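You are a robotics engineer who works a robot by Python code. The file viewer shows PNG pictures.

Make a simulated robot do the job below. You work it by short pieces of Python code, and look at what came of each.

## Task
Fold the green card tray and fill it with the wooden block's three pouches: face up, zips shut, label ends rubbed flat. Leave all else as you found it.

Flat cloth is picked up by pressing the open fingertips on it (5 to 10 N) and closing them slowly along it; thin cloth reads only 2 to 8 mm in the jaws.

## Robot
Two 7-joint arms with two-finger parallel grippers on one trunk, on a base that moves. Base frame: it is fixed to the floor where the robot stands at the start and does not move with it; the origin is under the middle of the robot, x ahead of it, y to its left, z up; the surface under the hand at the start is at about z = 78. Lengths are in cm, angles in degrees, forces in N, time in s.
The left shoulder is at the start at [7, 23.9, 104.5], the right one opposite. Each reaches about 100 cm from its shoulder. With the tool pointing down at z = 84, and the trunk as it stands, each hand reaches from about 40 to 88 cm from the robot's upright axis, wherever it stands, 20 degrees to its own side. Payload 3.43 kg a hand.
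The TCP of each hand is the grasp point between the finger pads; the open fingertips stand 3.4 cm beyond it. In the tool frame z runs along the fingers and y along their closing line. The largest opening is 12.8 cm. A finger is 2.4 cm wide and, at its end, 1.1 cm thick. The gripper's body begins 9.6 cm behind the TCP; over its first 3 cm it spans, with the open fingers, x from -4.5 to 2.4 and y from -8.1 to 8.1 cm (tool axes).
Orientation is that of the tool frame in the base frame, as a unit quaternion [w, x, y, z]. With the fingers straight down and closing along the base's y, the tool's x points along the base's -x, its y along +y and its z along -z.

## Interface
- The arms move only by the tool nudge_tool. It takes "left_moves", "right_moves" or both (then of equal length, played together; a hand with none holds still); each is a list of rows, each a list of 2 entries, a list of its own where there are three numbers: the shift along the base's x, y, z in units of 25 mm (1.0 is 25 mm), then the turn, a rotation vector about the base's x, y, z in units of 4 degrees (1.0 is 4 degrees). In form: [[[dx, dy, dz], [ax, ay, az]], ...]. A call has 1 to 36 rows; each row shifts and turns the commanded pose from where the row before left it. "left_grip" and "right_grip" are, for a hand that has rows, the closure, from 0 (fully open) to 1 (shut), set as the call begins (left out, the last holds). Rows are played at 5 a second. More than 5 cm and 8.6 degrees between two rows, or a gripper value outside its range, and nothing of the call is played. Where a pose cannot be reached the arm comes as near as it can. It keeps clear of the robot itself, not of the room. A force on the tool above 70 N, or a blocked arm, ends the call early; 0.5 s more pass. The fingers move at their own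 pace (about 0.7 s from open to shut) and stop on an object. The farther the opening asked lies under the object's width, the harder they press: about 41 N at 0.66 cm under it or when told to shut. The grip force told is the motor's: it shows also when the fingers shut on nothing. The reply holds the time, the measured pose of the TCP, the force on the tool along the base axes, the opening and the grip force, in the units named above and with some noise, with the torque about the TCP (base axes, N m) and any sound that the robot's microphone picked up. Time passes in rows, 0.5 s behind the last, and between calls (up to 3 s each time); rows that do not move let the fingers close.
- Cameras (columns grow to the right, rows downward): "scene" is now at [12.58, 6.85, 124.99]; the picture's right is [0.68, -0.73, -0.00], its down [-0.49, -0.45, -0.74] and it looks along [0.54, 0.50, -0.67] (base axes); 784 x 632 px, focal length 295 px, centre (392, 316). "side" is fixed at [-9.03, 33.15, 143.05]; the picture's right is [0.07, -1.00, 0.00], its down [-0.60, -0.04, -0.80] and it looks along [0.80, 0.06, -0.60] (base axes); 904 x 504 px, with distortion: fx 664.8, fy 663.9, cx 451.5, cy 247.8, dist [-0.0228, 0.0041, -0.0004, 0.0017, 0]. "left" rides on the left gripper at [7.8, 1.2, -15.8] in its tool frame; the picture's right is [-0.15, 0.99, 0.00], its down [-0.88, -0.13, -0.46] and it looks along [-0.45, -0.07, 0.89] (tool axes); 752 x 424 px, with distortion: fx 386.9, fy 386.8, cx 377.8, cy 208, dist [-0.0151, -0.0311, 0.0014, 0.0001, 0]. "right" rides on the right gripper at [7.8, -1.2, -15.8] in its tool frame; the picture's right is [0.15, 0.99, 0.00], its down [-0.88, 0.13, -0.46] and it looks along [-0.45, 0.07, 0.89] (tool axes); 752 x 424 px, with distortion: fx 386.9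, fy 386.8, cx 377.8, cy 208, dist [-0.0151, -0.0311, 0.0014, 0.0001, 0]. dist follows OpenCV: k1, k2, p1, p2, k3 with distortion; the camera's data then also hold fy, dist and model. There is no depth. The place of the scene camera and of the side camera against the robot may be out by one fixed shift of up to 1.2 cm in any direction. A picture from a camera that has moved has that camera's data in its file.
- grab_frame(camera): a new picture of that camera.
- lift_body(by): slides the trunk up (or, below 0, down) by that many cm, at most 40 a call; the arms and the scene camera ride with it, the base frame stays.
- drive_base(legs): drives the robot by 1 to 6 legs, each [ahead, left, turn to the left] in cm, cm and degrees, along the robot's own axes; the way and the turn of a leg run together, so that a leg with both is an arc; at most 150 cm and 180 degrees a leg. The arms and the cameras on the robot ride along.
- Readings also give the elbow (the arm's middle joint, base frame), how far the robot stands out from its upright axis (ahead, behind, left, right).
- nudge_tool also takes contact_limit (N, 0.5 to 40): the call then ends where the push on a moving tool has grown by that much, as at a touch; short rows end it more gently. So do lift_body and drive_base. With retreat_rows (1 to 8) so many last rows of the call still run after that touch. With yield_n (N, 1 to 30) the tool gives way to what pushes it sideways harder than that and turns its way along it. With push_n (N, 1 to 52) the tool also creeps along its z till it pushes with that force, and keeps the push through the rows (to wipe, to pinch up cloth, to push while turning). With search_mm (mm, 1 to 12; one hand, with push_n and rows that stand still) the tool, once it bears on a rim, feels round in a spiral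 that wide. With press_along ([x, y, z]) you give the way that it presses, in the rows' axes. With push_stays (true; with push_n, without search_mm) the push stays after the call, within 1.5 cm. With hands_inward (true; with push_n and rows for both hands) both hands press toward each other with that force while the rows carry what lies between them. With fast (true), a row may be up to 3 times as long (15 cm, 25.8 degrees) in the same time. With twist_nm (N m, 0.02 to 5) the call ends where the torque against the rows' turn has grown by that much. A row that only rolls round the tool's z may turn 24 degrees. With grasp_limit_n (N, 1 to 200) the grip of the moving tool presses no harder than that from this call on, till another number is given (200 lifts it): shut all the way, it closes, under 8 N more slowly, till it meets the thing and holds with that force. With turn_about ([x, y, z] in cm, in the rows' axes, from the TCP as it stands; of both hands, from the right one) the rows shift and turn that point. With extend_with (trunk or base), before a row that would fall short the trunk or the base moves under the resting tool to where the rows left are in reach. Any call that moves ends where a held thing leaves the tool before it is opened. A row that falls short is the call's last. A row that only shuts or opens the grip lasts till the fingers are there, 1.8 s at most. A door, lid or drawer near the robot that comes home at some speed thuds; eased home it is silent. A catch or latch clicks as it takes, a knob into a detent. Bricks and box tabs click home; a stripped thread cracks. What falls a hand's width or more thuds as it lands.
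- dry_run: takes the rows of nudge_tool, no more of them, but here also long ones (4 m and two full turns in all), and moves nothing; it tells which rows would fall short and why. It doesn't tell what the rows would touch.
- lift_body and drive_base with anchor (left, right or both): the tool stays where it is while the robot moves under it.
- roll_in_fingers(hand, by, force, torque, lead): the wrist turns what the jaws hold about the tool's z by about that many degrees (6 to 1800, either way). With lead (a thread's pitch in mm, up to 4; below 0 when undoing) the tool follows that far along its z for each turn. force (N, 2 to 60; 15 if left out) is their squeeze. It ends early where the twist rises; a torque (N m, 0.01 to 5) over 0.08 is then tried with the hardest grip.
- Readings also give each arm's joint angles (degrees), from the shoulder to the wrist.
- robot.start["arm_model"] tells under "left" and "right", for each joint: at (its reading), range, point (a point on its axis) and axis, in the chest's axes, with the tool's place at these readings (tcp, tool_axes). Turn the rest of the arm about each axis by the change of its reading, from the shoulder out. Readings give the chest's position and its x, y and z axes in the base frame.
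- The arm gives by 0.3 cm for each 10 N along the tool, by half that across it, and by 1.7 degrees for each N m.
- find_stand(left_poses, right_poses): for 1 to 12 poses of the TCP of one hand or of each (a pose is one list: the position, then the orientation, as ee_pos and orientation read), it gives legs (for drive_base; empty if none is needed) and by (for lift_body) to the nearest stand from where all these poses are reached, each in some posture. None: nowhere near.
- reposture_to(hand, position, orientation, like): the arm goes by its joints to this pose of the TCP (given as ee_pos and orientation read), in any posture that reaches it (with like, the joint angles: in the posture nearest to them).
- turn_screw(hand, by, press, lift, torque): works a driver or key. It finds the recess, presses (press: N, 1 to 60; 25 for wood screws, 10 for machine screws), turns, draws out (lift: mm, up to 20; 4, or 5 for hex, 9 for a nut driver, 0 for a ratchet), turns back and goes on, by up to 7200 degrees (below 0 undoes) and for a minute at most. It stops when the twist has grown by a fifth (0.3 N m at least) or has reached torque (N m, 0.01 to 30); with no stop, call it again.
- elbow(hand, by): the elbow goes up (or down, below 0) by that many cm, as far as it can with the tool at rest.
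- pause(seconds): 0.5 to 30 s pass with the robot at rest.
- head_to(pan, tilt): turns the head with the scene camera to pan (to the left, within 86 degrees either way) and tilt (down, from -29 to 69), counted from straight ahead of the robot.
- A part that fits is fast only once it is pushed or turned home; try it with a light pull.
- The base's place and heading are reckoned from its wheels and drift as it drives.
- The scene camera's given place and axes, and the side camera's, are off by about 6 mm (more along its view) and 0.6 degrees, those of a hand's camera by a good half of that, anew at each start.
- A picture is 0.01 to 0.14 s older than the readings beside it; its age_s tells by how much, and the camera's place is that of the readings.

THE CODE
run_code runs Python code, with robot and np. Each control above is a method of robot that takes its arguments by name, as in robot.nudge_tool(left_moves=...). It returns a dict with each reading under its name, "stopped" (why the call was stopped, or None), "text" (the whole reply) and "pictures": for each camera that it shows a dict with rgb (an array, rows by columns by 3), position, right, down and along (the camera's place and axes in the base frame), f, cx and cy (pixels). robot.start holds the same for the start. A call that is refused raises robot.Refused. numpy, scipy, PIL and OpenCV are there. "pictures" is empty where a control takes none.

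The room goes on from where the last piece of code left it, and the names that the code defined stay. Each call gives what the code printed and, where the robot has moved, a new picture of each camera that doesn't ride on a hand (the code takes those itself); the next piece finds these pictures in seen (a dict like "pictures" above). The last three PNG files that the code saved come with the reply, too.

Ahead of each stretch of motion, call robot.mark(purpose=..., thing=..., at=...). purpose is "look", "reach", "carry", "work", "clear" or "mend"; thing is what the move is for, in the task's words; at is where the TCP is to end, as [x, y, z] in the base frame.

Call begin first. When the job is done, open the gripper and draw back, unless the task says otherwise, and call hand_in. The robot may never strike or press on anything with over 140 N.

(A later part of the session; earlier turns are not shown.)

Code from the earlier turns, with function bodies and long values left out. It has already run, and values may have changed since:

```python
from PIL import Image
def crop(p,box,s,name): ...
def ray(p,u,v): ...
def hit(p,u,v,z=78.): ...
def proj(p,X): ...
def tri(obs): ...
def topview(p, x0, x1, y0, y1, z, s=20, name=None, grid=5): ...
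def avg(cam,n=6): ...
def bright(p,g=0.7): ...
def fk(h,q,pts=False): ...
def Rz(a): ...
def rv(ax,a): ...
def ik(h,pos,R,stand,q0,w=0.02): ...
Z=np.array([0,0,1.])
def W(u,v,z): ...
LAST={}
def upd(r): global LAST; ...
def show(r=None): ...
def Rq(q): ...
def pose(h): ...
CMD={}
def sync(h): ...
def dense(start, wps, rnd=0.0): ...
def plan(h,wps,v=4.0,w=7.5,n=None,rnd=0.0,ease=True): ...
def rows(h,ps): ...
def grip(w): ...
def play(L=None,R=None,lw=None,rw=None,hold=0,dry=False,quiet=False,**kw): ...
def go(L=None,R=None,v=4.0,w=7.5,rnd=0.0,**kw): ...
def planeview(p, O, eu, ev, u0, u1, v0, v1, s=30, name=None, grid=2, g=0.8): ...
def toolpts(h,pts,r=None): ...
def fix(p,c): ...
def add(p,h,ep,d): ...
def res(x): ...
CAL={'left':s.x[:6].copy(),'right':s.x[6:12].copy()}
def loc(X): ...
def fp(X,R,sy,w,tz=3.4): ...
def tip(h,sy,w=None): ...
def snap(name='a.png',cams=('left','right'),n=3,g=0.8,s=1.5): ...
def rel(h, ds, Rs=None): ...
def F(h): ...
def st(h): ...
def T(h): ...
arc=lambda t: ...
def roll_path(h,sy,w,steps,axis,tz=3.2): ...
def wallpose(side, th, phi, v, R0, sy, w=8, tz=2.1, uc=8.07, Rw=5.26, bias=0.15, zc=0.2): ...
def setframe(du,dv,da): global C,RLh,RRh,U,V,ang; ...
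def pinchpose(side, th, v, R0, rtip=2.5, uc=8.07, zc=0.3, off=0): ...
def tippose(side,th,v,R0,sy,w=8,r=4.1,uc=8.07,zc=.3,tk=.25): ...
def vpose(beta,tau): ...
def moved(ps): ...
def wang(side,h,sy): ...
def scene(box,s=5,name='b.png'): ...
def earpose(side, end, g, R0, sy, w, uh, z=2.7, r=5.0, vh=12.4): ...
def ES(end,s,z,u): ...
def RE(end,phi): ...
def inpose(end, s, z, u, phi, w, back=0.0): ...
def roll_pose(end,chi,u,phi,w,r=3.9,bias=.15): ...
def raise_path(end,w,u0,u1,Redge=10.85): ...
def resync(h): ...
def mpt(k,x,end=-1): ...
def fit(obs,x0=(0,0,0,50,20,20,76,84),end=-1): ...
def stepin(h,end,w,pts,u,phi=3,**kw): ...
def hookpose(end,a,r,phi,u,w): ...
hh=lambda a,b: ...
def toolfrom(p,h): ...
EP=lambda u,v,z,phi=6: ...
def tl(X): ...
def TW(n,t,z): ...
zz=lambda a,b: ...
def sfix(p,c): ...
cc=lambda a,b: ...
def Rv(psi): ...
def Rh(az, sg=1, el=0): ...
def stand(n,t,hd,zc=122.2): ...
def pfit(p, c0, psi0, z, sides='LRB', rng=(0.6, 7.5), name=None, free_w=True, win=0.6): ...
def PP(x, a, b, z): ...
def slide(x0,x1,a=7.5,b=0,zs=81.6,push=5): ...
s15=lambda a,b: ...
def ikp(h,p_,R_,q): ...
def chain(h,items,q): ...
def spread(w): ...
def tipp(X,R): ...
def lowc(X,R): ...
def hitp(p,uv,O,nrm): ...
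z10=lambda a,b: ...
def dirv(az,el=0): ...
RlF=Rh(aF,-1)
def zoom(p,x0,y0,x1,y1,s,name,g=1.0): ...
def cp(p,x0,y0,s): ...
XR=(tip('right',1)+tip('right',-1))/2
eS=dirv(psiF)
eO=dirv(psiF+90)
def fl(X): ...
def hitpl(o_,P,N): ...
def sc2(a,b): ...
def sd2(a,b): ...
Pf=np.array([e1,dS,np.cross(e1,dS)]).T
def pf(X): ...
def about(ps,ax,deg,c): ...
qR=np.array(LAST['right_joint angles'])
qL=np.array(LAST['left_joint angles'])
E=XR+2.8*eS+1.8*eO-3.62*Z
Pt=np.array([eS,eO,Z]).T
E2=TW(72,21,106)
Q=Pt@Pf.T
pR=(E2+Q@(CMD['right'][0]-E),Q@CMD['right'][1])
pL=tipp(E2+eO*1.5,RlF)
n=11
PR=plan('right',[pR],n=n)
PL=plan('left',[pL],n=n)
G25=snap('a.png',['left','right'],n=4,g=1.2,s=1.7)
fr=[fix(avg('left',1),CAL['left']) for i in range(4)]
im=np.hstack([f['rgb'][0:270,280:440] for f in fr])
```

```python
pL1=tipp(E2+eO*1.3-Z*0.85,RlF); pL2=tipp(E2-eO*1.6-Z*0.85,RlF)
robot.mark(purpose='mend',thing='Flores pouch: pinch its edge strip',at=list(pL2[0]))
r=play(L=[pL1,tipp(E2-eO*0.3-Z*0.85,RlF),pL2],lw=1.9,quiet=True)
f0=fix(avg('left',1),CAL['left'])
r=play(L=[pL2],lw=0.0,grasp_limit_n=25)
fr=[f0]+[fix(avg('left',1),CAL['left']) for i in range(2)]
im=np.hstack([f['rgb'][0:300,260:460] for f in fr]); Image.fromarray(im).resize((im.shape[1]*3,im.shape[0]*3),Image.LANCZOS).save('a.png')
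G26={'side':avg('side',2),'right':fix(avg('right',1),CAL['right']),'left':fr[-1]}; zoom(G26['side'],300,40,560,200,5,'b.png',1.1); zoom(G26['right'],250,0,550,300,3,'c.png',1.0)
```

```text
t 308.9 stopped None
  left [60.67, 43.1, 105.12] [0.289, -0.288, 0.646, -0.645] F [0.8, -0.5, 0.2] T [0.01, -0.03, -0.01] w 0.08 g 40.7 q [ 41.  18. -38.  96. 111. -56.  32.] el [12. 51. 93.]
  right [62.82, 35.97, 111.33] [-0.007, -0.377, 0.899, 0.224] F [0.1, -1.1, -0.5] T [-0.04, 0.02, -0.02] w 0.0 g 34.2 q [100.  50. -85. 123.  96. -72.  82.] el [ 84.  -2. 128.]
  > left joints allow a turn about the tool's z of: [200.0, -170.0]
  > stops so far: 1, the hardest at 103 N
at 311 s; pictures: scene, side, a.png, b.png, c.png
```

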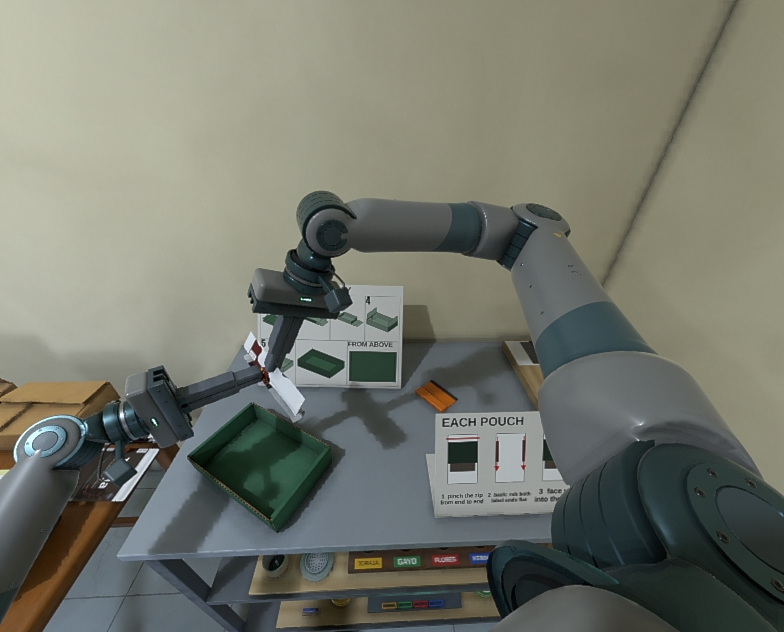

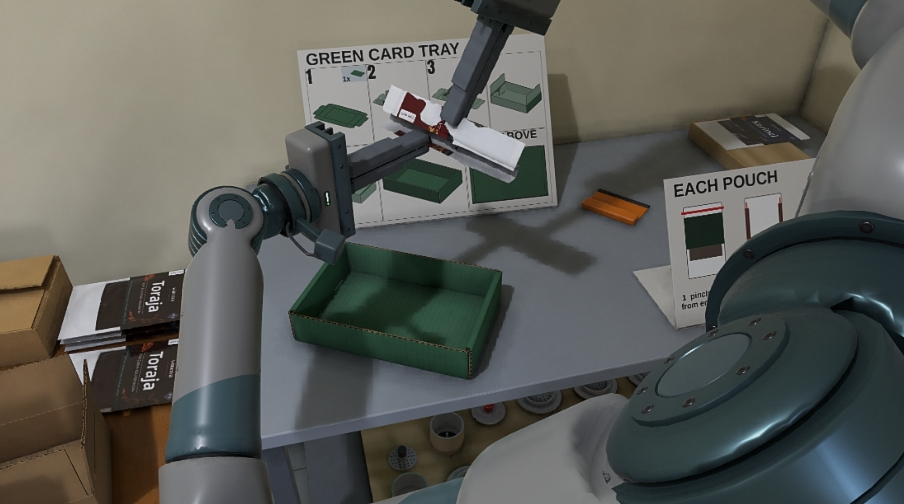

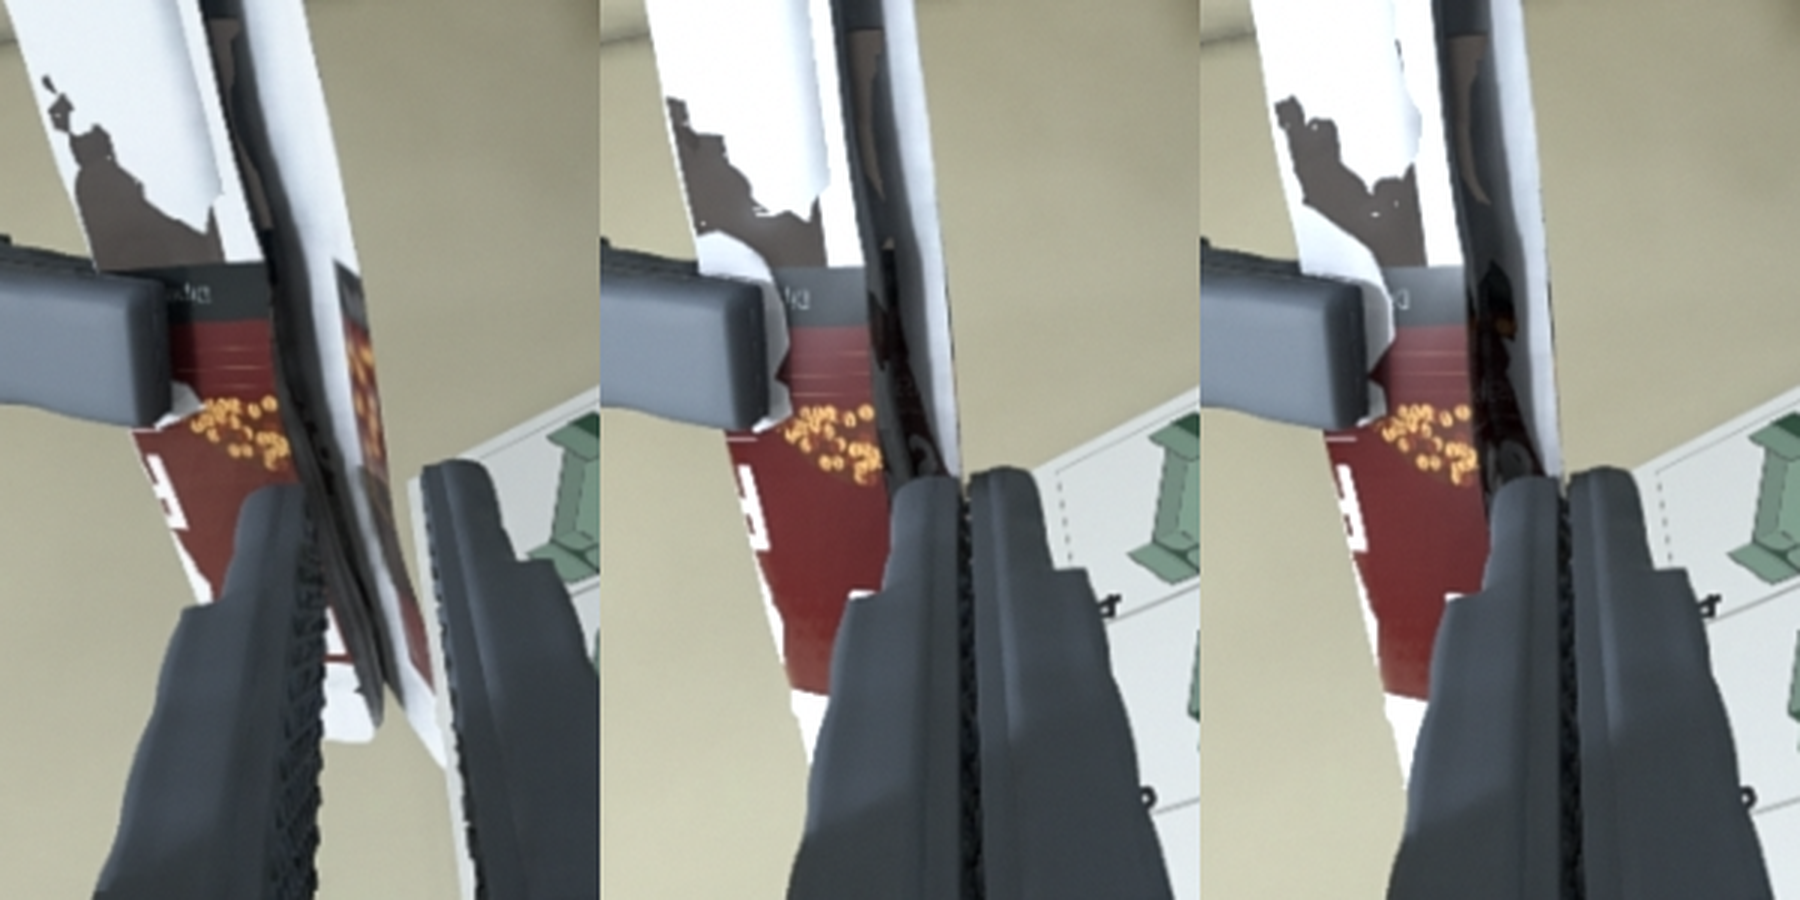

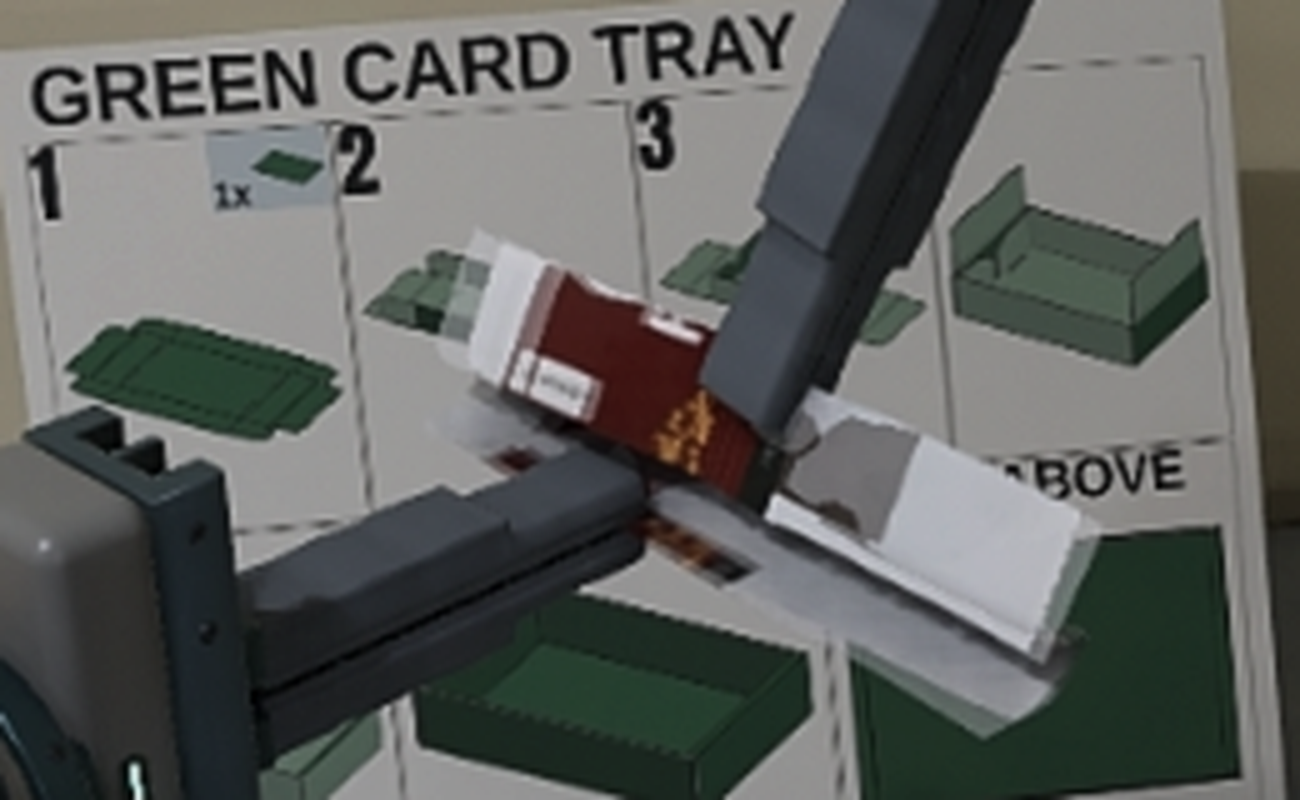

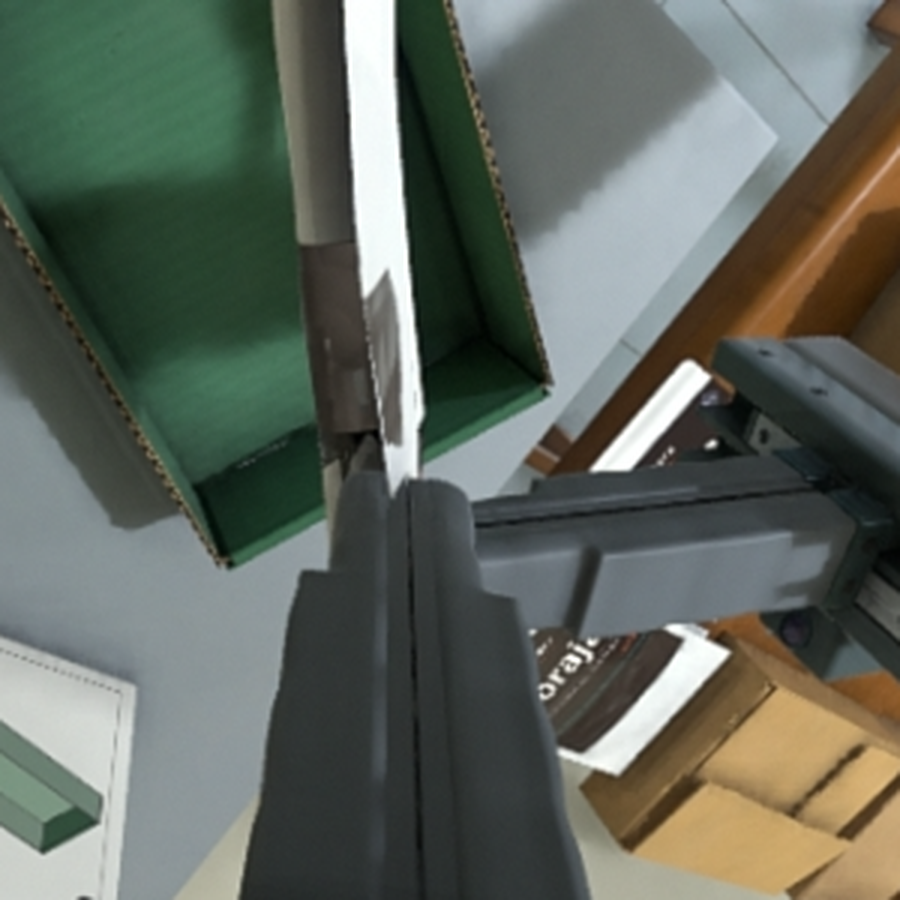

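```python
a=robot.grab_frame(camera='side'); G27={'side':a['pictures']['side'],'left':fix(avg('left',1),CAL['left']),'right':fix(avg('right',1),CAL['right'])}
print([l for l in a['text'].split('\n') if 'grip' in l or 'clock' in l or 'sound' in l or 'mic' in l])
zoom(G27['side'],300,40,560,200,5,'b.png',1.1); zoom(G27['right'],250,0,550,300,3,'c.png',1.0); zoom(G27['left'],220,0,520,300,3,'a.png',1.0)
```

```text
[]
at 315 s; pictures: b.png, c.png, a.png
```

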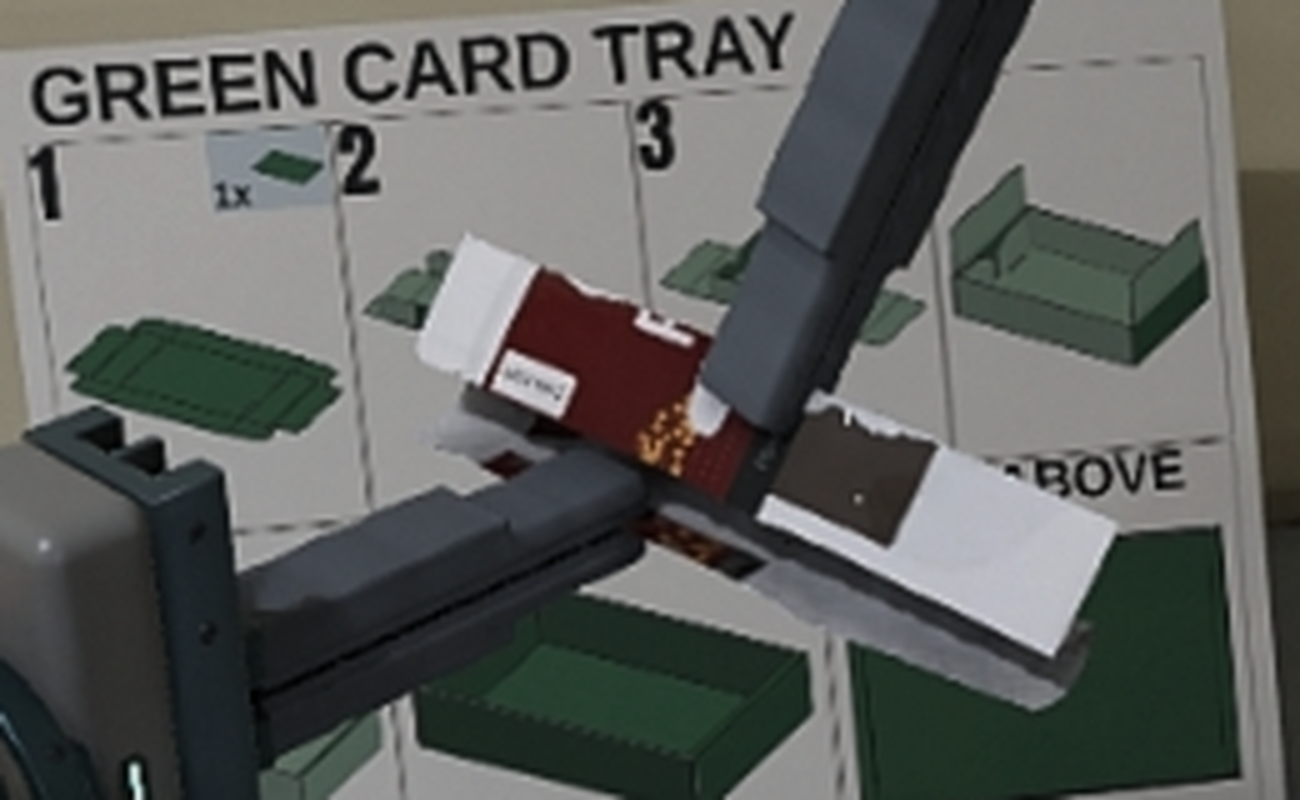

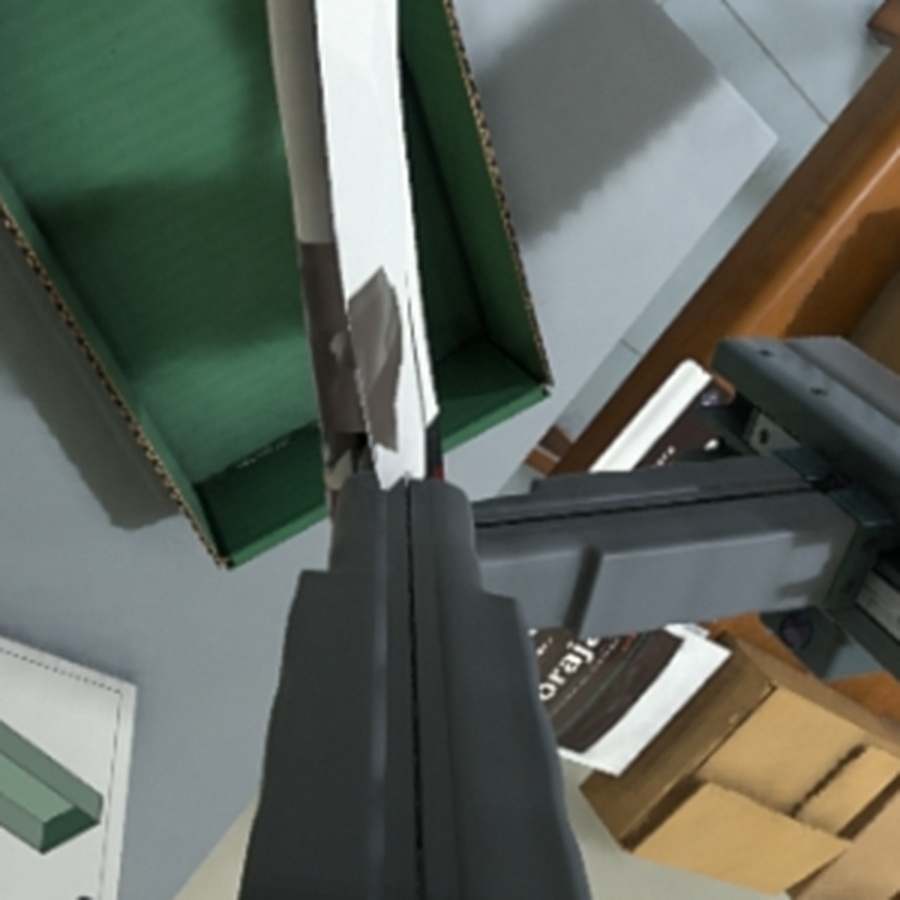

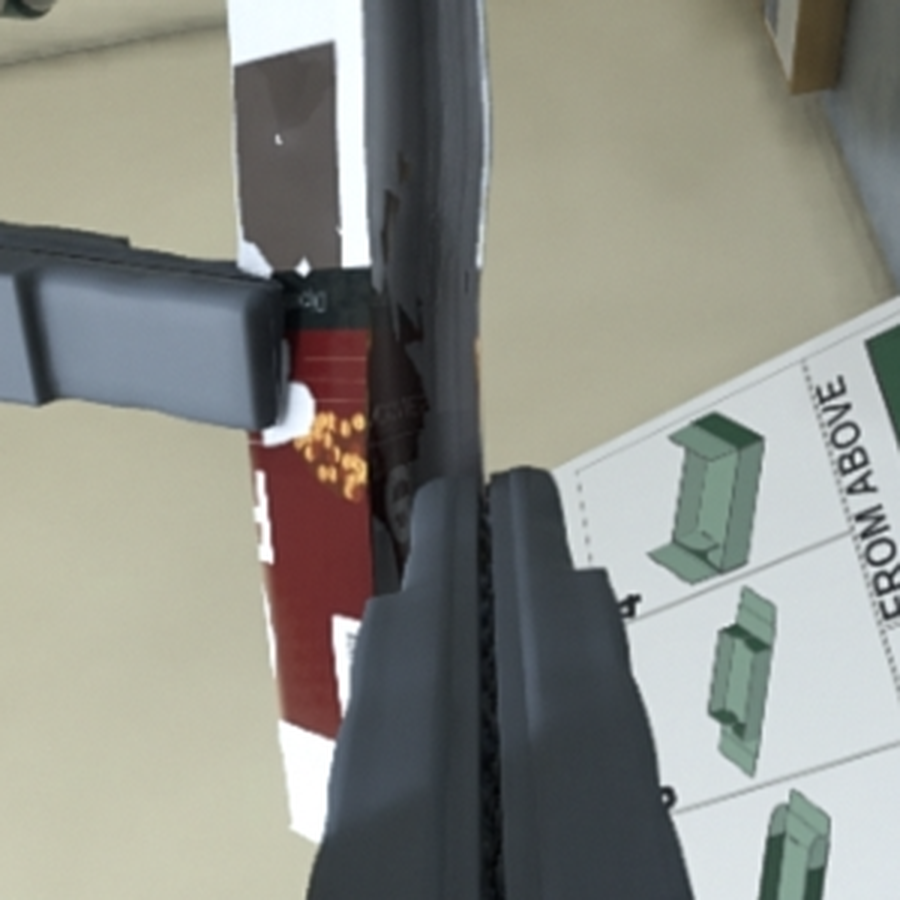

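```python
pL3=tipp(E2-eO*3.5-Z*0.85,RlF)
robot.mark(purpose='mend',thing='Flores pouch: pinch its edge strip deeper',at=list(pL3[0]))
r=play(L=[pL2,pL2,tipp(E2-eO*2.6-Z*0.85,RlF),pL3],lw=0.7,quiet=True)
f0=fix(avg('left',1),CAL['left'])
r=play(L=[pL3],lw=0.0,grasp_limit_n=20)
fr=[f0]+[fix(avg('left',1),CAL['left']) for i in range(2)]
im=np.hstack([f['rgb'][0:300,260:460] for f in fr]); Image.fromarray(im).resize((im.shape[1]*3,im.shape[0]*3),Image.LANCZOS).save('a.png')
G28={'side':avg('side',1),'right':fix(avg('right',1),CAL['right']),'left':fr[-1]}; zoom(G28['side'],300,40,560,200,5,'b.png',1.1); zoom(G28['right'],250,0,550,300,3,'c.png',1.0)
```

```text
t 318.2 stopped None
  left [62.01, 42.03, 105.01] [0.286, -0.289, 0.647, -0.645] F [0.1, -1.2, 0.5] T [-0.02, 0.05, 0.0] w 0.0 g 0.0 q [ 41.  16. -39.  95. 110. -55.  33.] el [13. 51. 93.]
  right [62.81, 35.97, 111.33] [-0.007, -0.377, 0.899, 0.224] F [0.3, -0.4, 0.6] T [0.03, -0.02, -0.02] w 0.0 g 34.2 q [100.  50. -85. 123.  96. -72.  82.] el [ 84.  -2. 128.]
  > left joints allow a turn about the tool's z of: [200.0, -170.0]
  > stops so far: 1, the hardest at 103 N
at 320 s; pictures: scene, side, a.png, b.png, c.png
```

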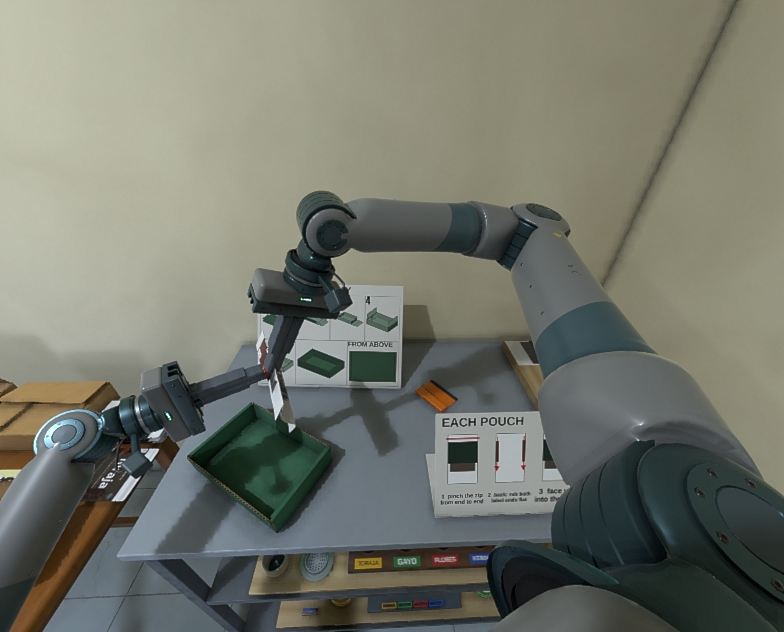

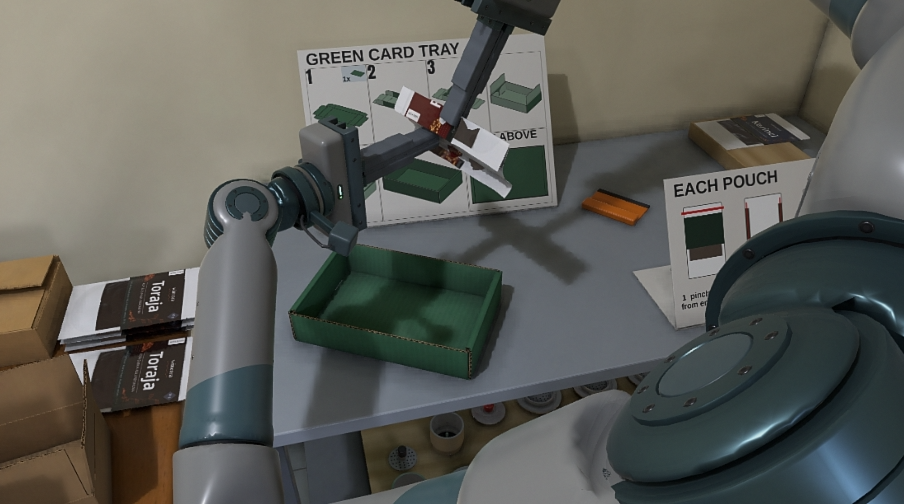

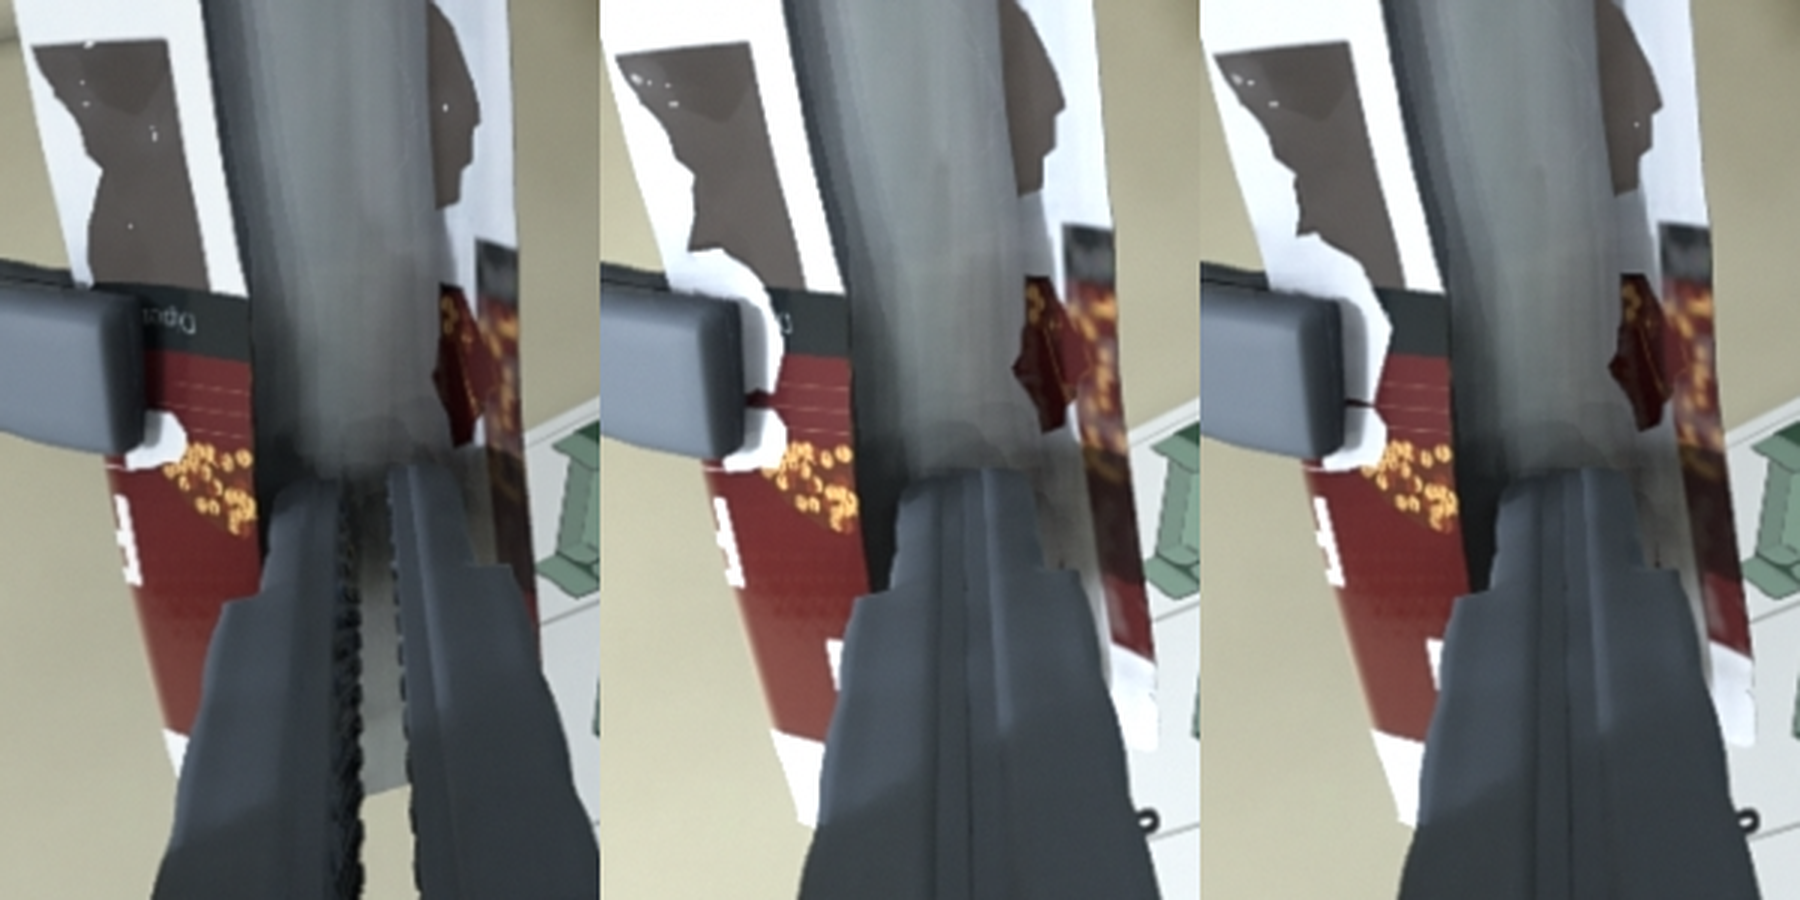

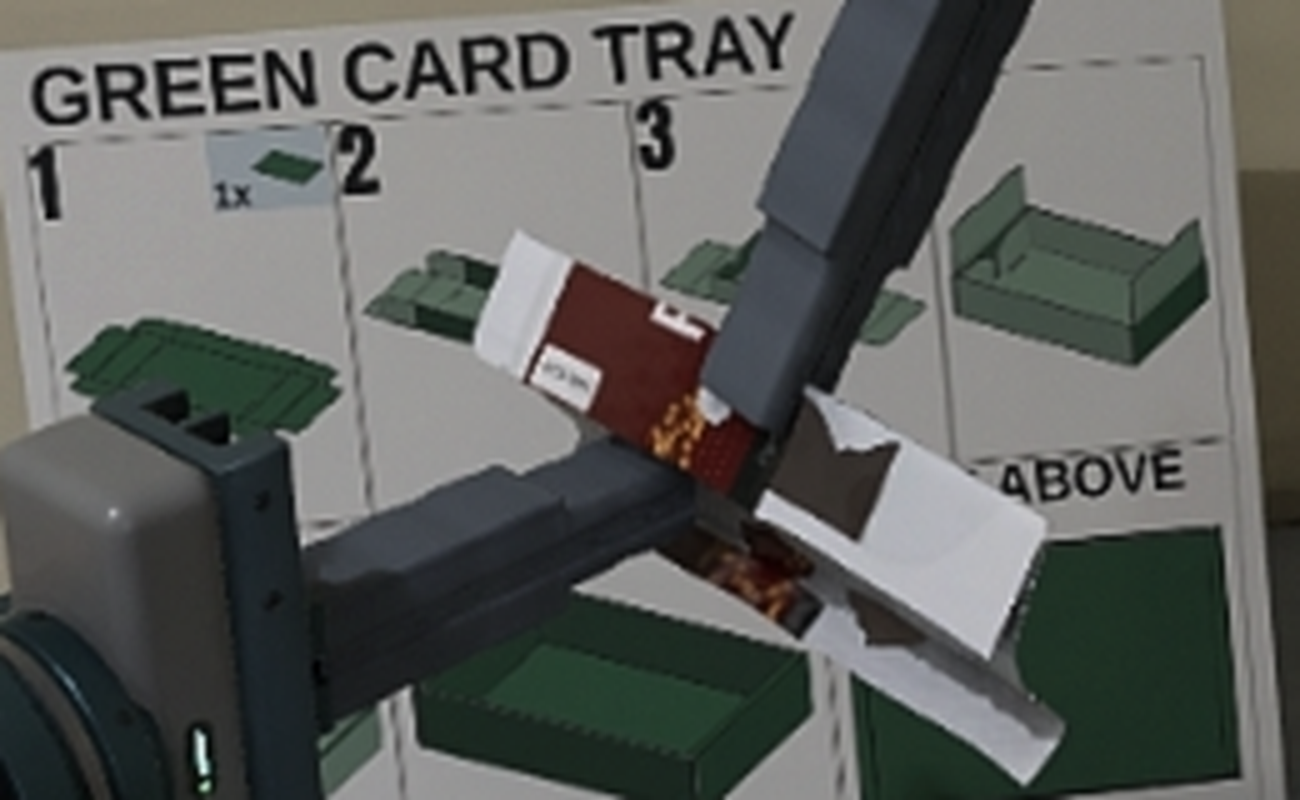

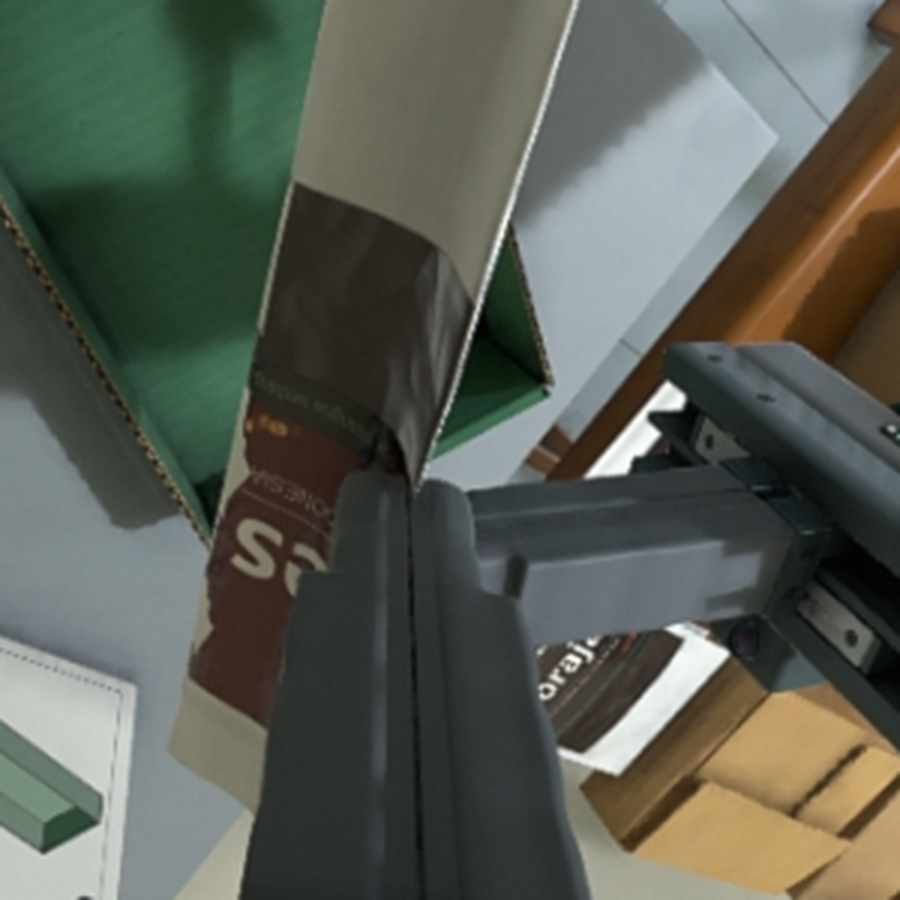

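```python
pL4=tipp(E2+eO*2.0-Z*1.3,RlF)
robot.mark(purpose='mend',thing='Flores pouch: back out of its fold to pinch the strip anew',at=list(pL4[0]))
r=go(L=[tipp(E2-eO*1.0-Z*0.85,RlF),pL4],v=2,hold=2)
fr=[fix(avg('left',1),CAL['left']) for i in range(2)]
G29={'right':fix(avg('right',1),CAL['right']),'left':fix(avg('left',1),CAL['left']),'side':avg('side',1)}; fr.append(G29['left'])
im=np.hstack([f['rgb'][0:300,260:460] for f in fr]); Image.fromarray(im).resize((im.shape[1]*3,im.shape[0]*3),Image.LANCZOS).save('a.png')
zoom(G29['side'],300,40,560,200,5,'b.png',1.1); zoom(G29['right'],250,0,550,300,3,'c.png',1.0)
```

```text
t 321.9 stopped None
  left [58.11, 45.52, 104.57] [0.287, -0.289, 0.647, -0.645] F [-0.1, 0.4, -0.7] T [-0.04, 0.0, 0.0] w 0.0 g 0.0 q [ 40.  21. -36.  96. 115. -58.  30.] el [10. 52. 93.]
  right [62.77, 35.96, 111.31] [-0.007, -0.377, 0.899, 0.224] F [0.2, 0.4, 0.7] T [-0.03, 0.02, -0.01] w 0.0 g 35.8 q [100.  50. -85. 123.  96. -72.  82.] el [ 84.  -2. 128.]
  > left joints allow a turn about the tool's z of: [200.0, -170.0]
  > stops so far: 1, the hardest at 103 N
at 324 s; pictures: scene, side, a.png, b.png, c.png
```

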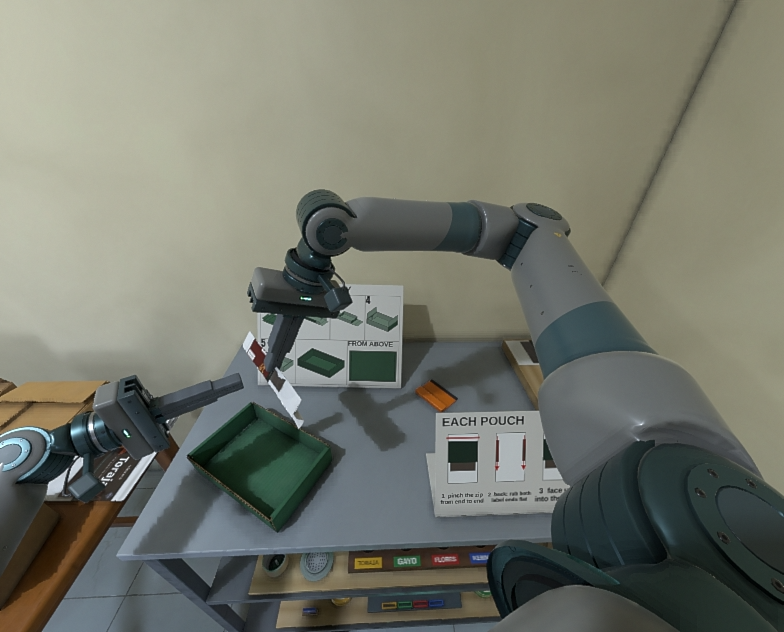

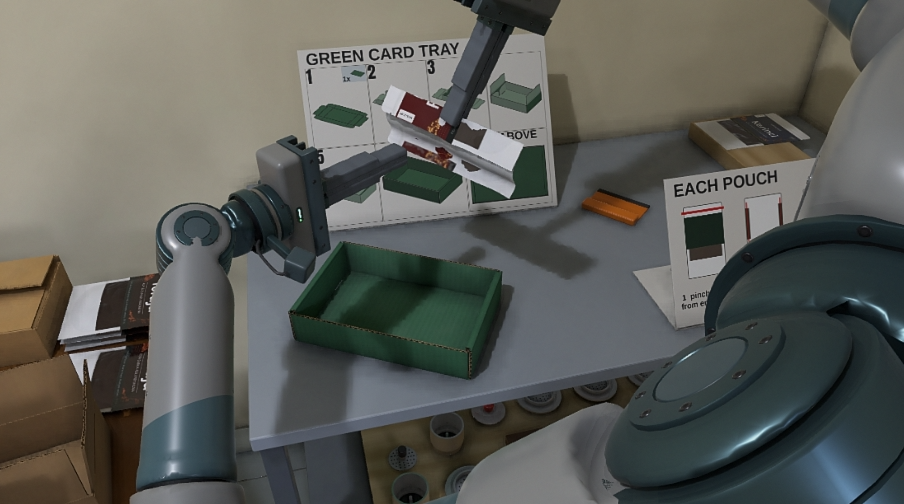

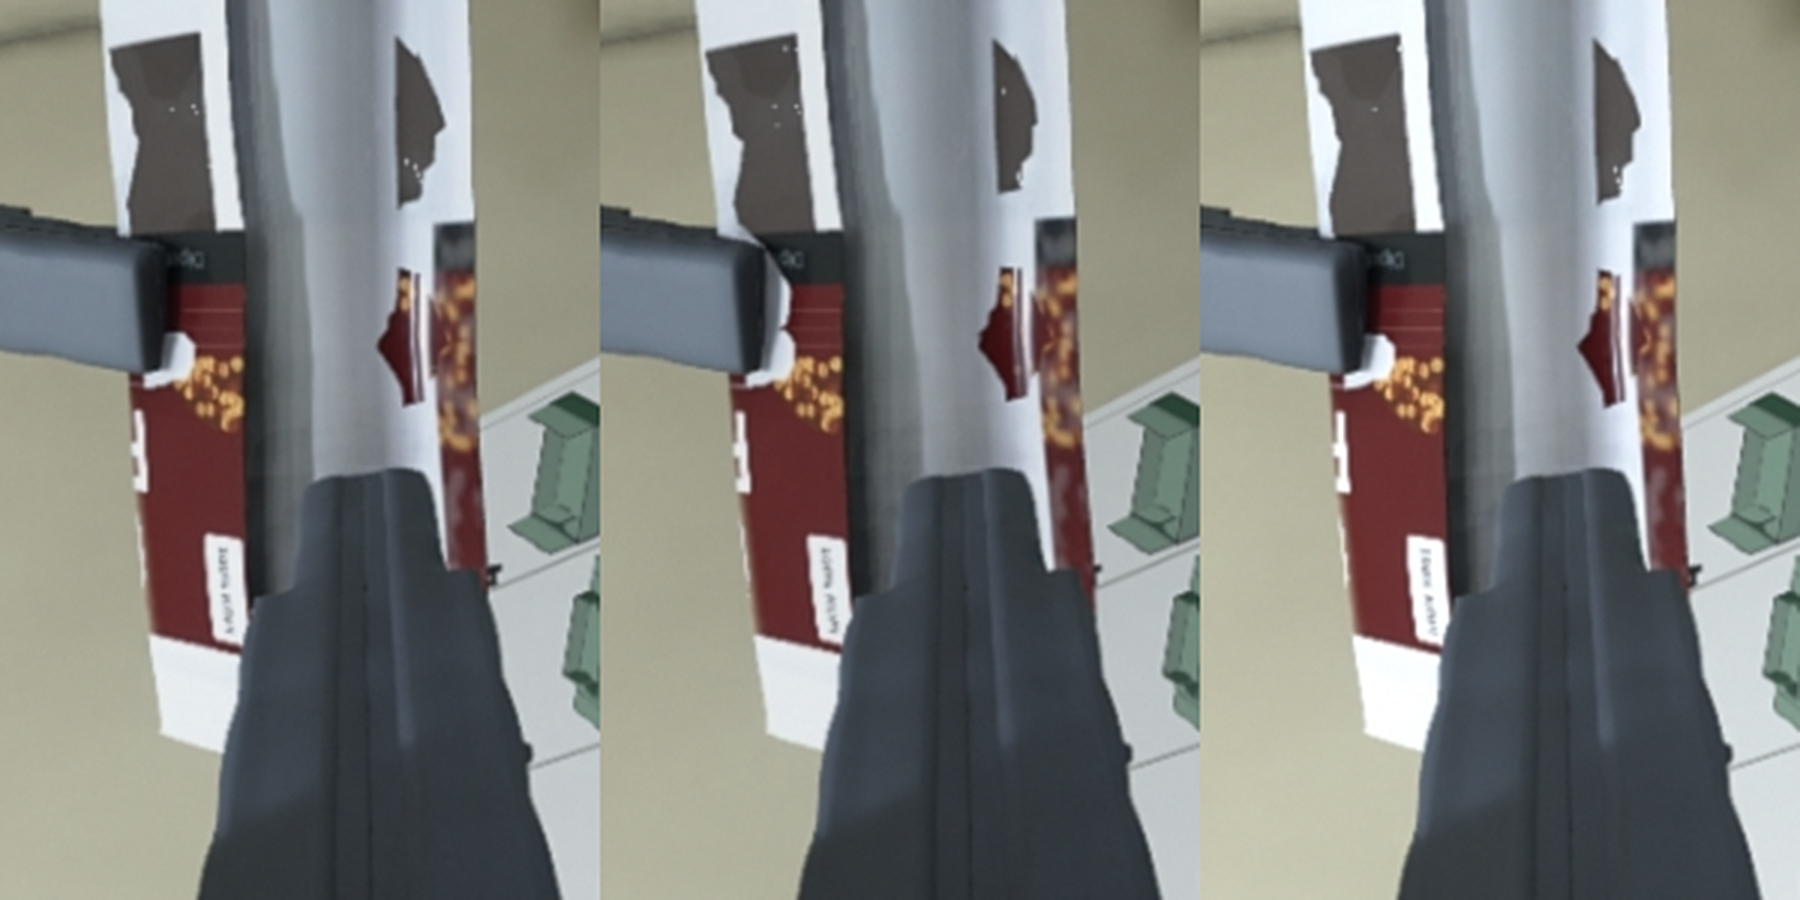

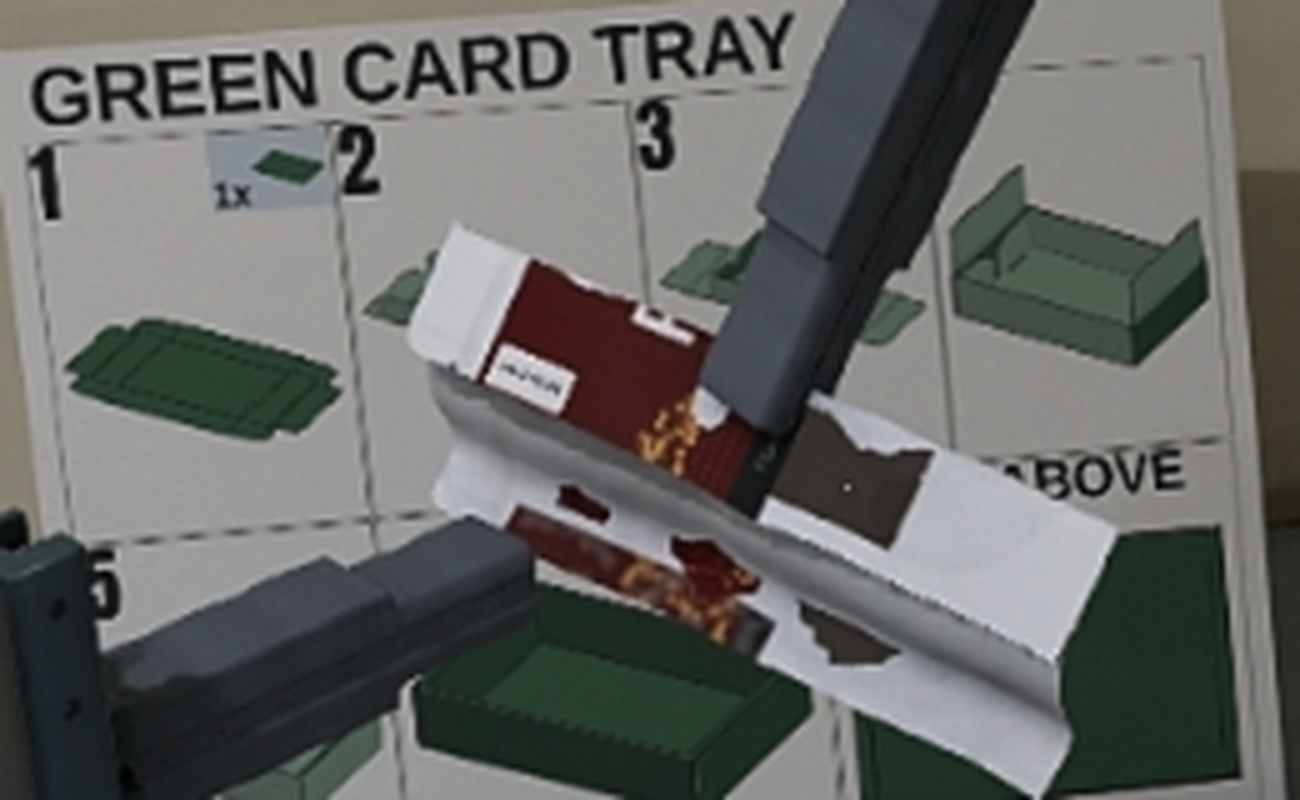

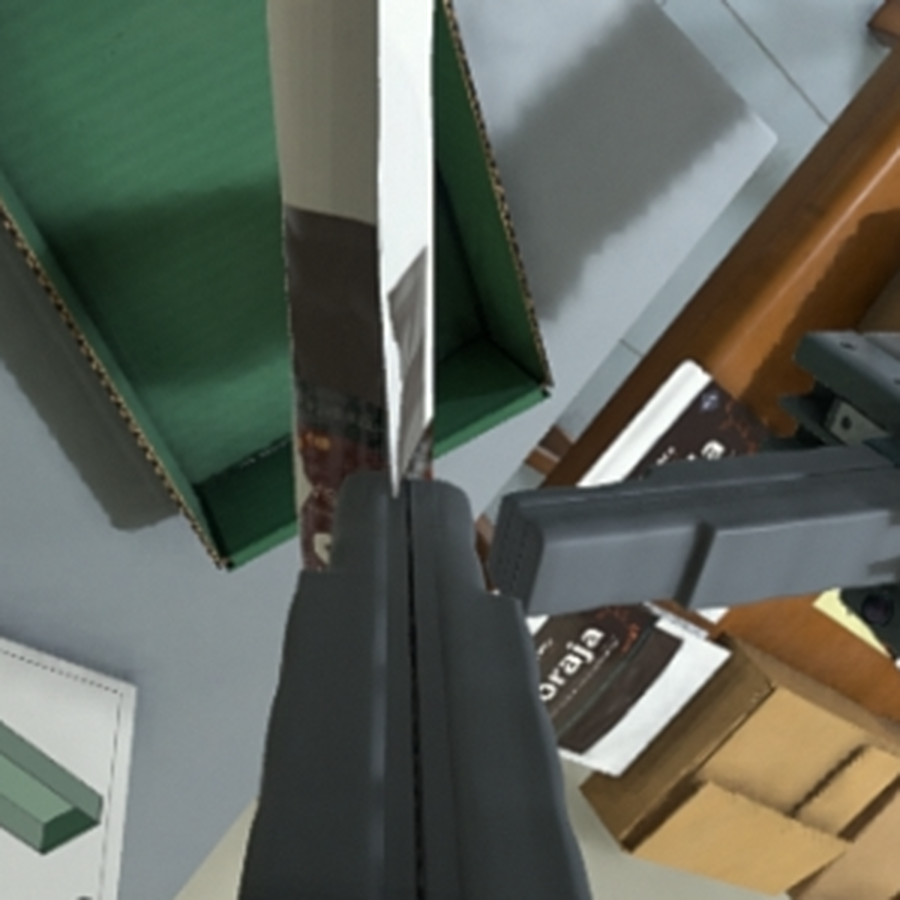

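```python
sd=cp(G29['side'],300,40,5); lf=cp(G29['left'],260,0,3); rt=cp(G29['right'],250,0,3)
pr,Rr=pose('right'); pl,Rl_=pose('left')
def tp(p,R,x,y,z): return p+R@np.array([x,y,z])
print('R y axis',Pt.T@Rr[:,1])
for nm,X,o in (('r+',tp(pr,Rr,-1.2,1.1,3.4),(697,385)),('r-',tp(pr,Rr,1.2,1.1,3.4),(765,432)),('l top near',tp(pl,Rl_,1.2,-1.1,3.4),(535,545)),('l top far',tp(pl,Rl_,-1.2,-1.1,3.4),(470,513))):
    print(nm,(proj(G29['side'],X)[0]-np.array(sd(*o)[1:])).round(1))
us=np.array([5.0,-2.5])
def sd2(a,b): p,x,y=sd(a,b); return (p,x+us[0],y+us[1])
for k,o in {'lab out':[lf(473,222),sd2(750,658)],'lab in':[lf(435,224),sd2(772,622)],'win':[lf(395,40),sd2(903,660)],'flap e bot':[lf(243,232),sd2(757,520)],'flap e top':[lf(245,657),sd2(480,385)],'ridge zip':[lf(168,735),sd2(455,222)],'win flap':[lf(200,35),sd2(890,548)],'win flap2':[lf(200,35),rt(425,245)]}.items():
    X,e=tri(o); print(k,pf(X),e)
```

```text
R y axis [0.   0.91 0.41]
r+ [ 6.4 -5.2]
r- [ 5.8 -4.7]
l top near [ 7.2 -3.7]
l top far [ 6.8 -4.2]
lab out [-4.36 -1.68 -3.62] [0.11, 0.11]
lab in [-4.31 -2.46 -2.96] [0.1, 0.1]
win [-7.67 -3.43 -2.8 ] [0.28, 0.28]
flap e bot [-4.92 -1.28  0.51] [0.17, 0.17]
flap e top [2.71 0.59 1.84] [0.14, 0.14]
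ridge zip [ 5.62 -1.41  4.4 ] [0.03, 0.03]
win flap [-8.22 -2.3   0.72] [0.18, 0.18]
win flap2 [-8.17 -2.71  0.88] [0.07, 0.07]
at 324 s; pictures: none, as the robot has not moved
```

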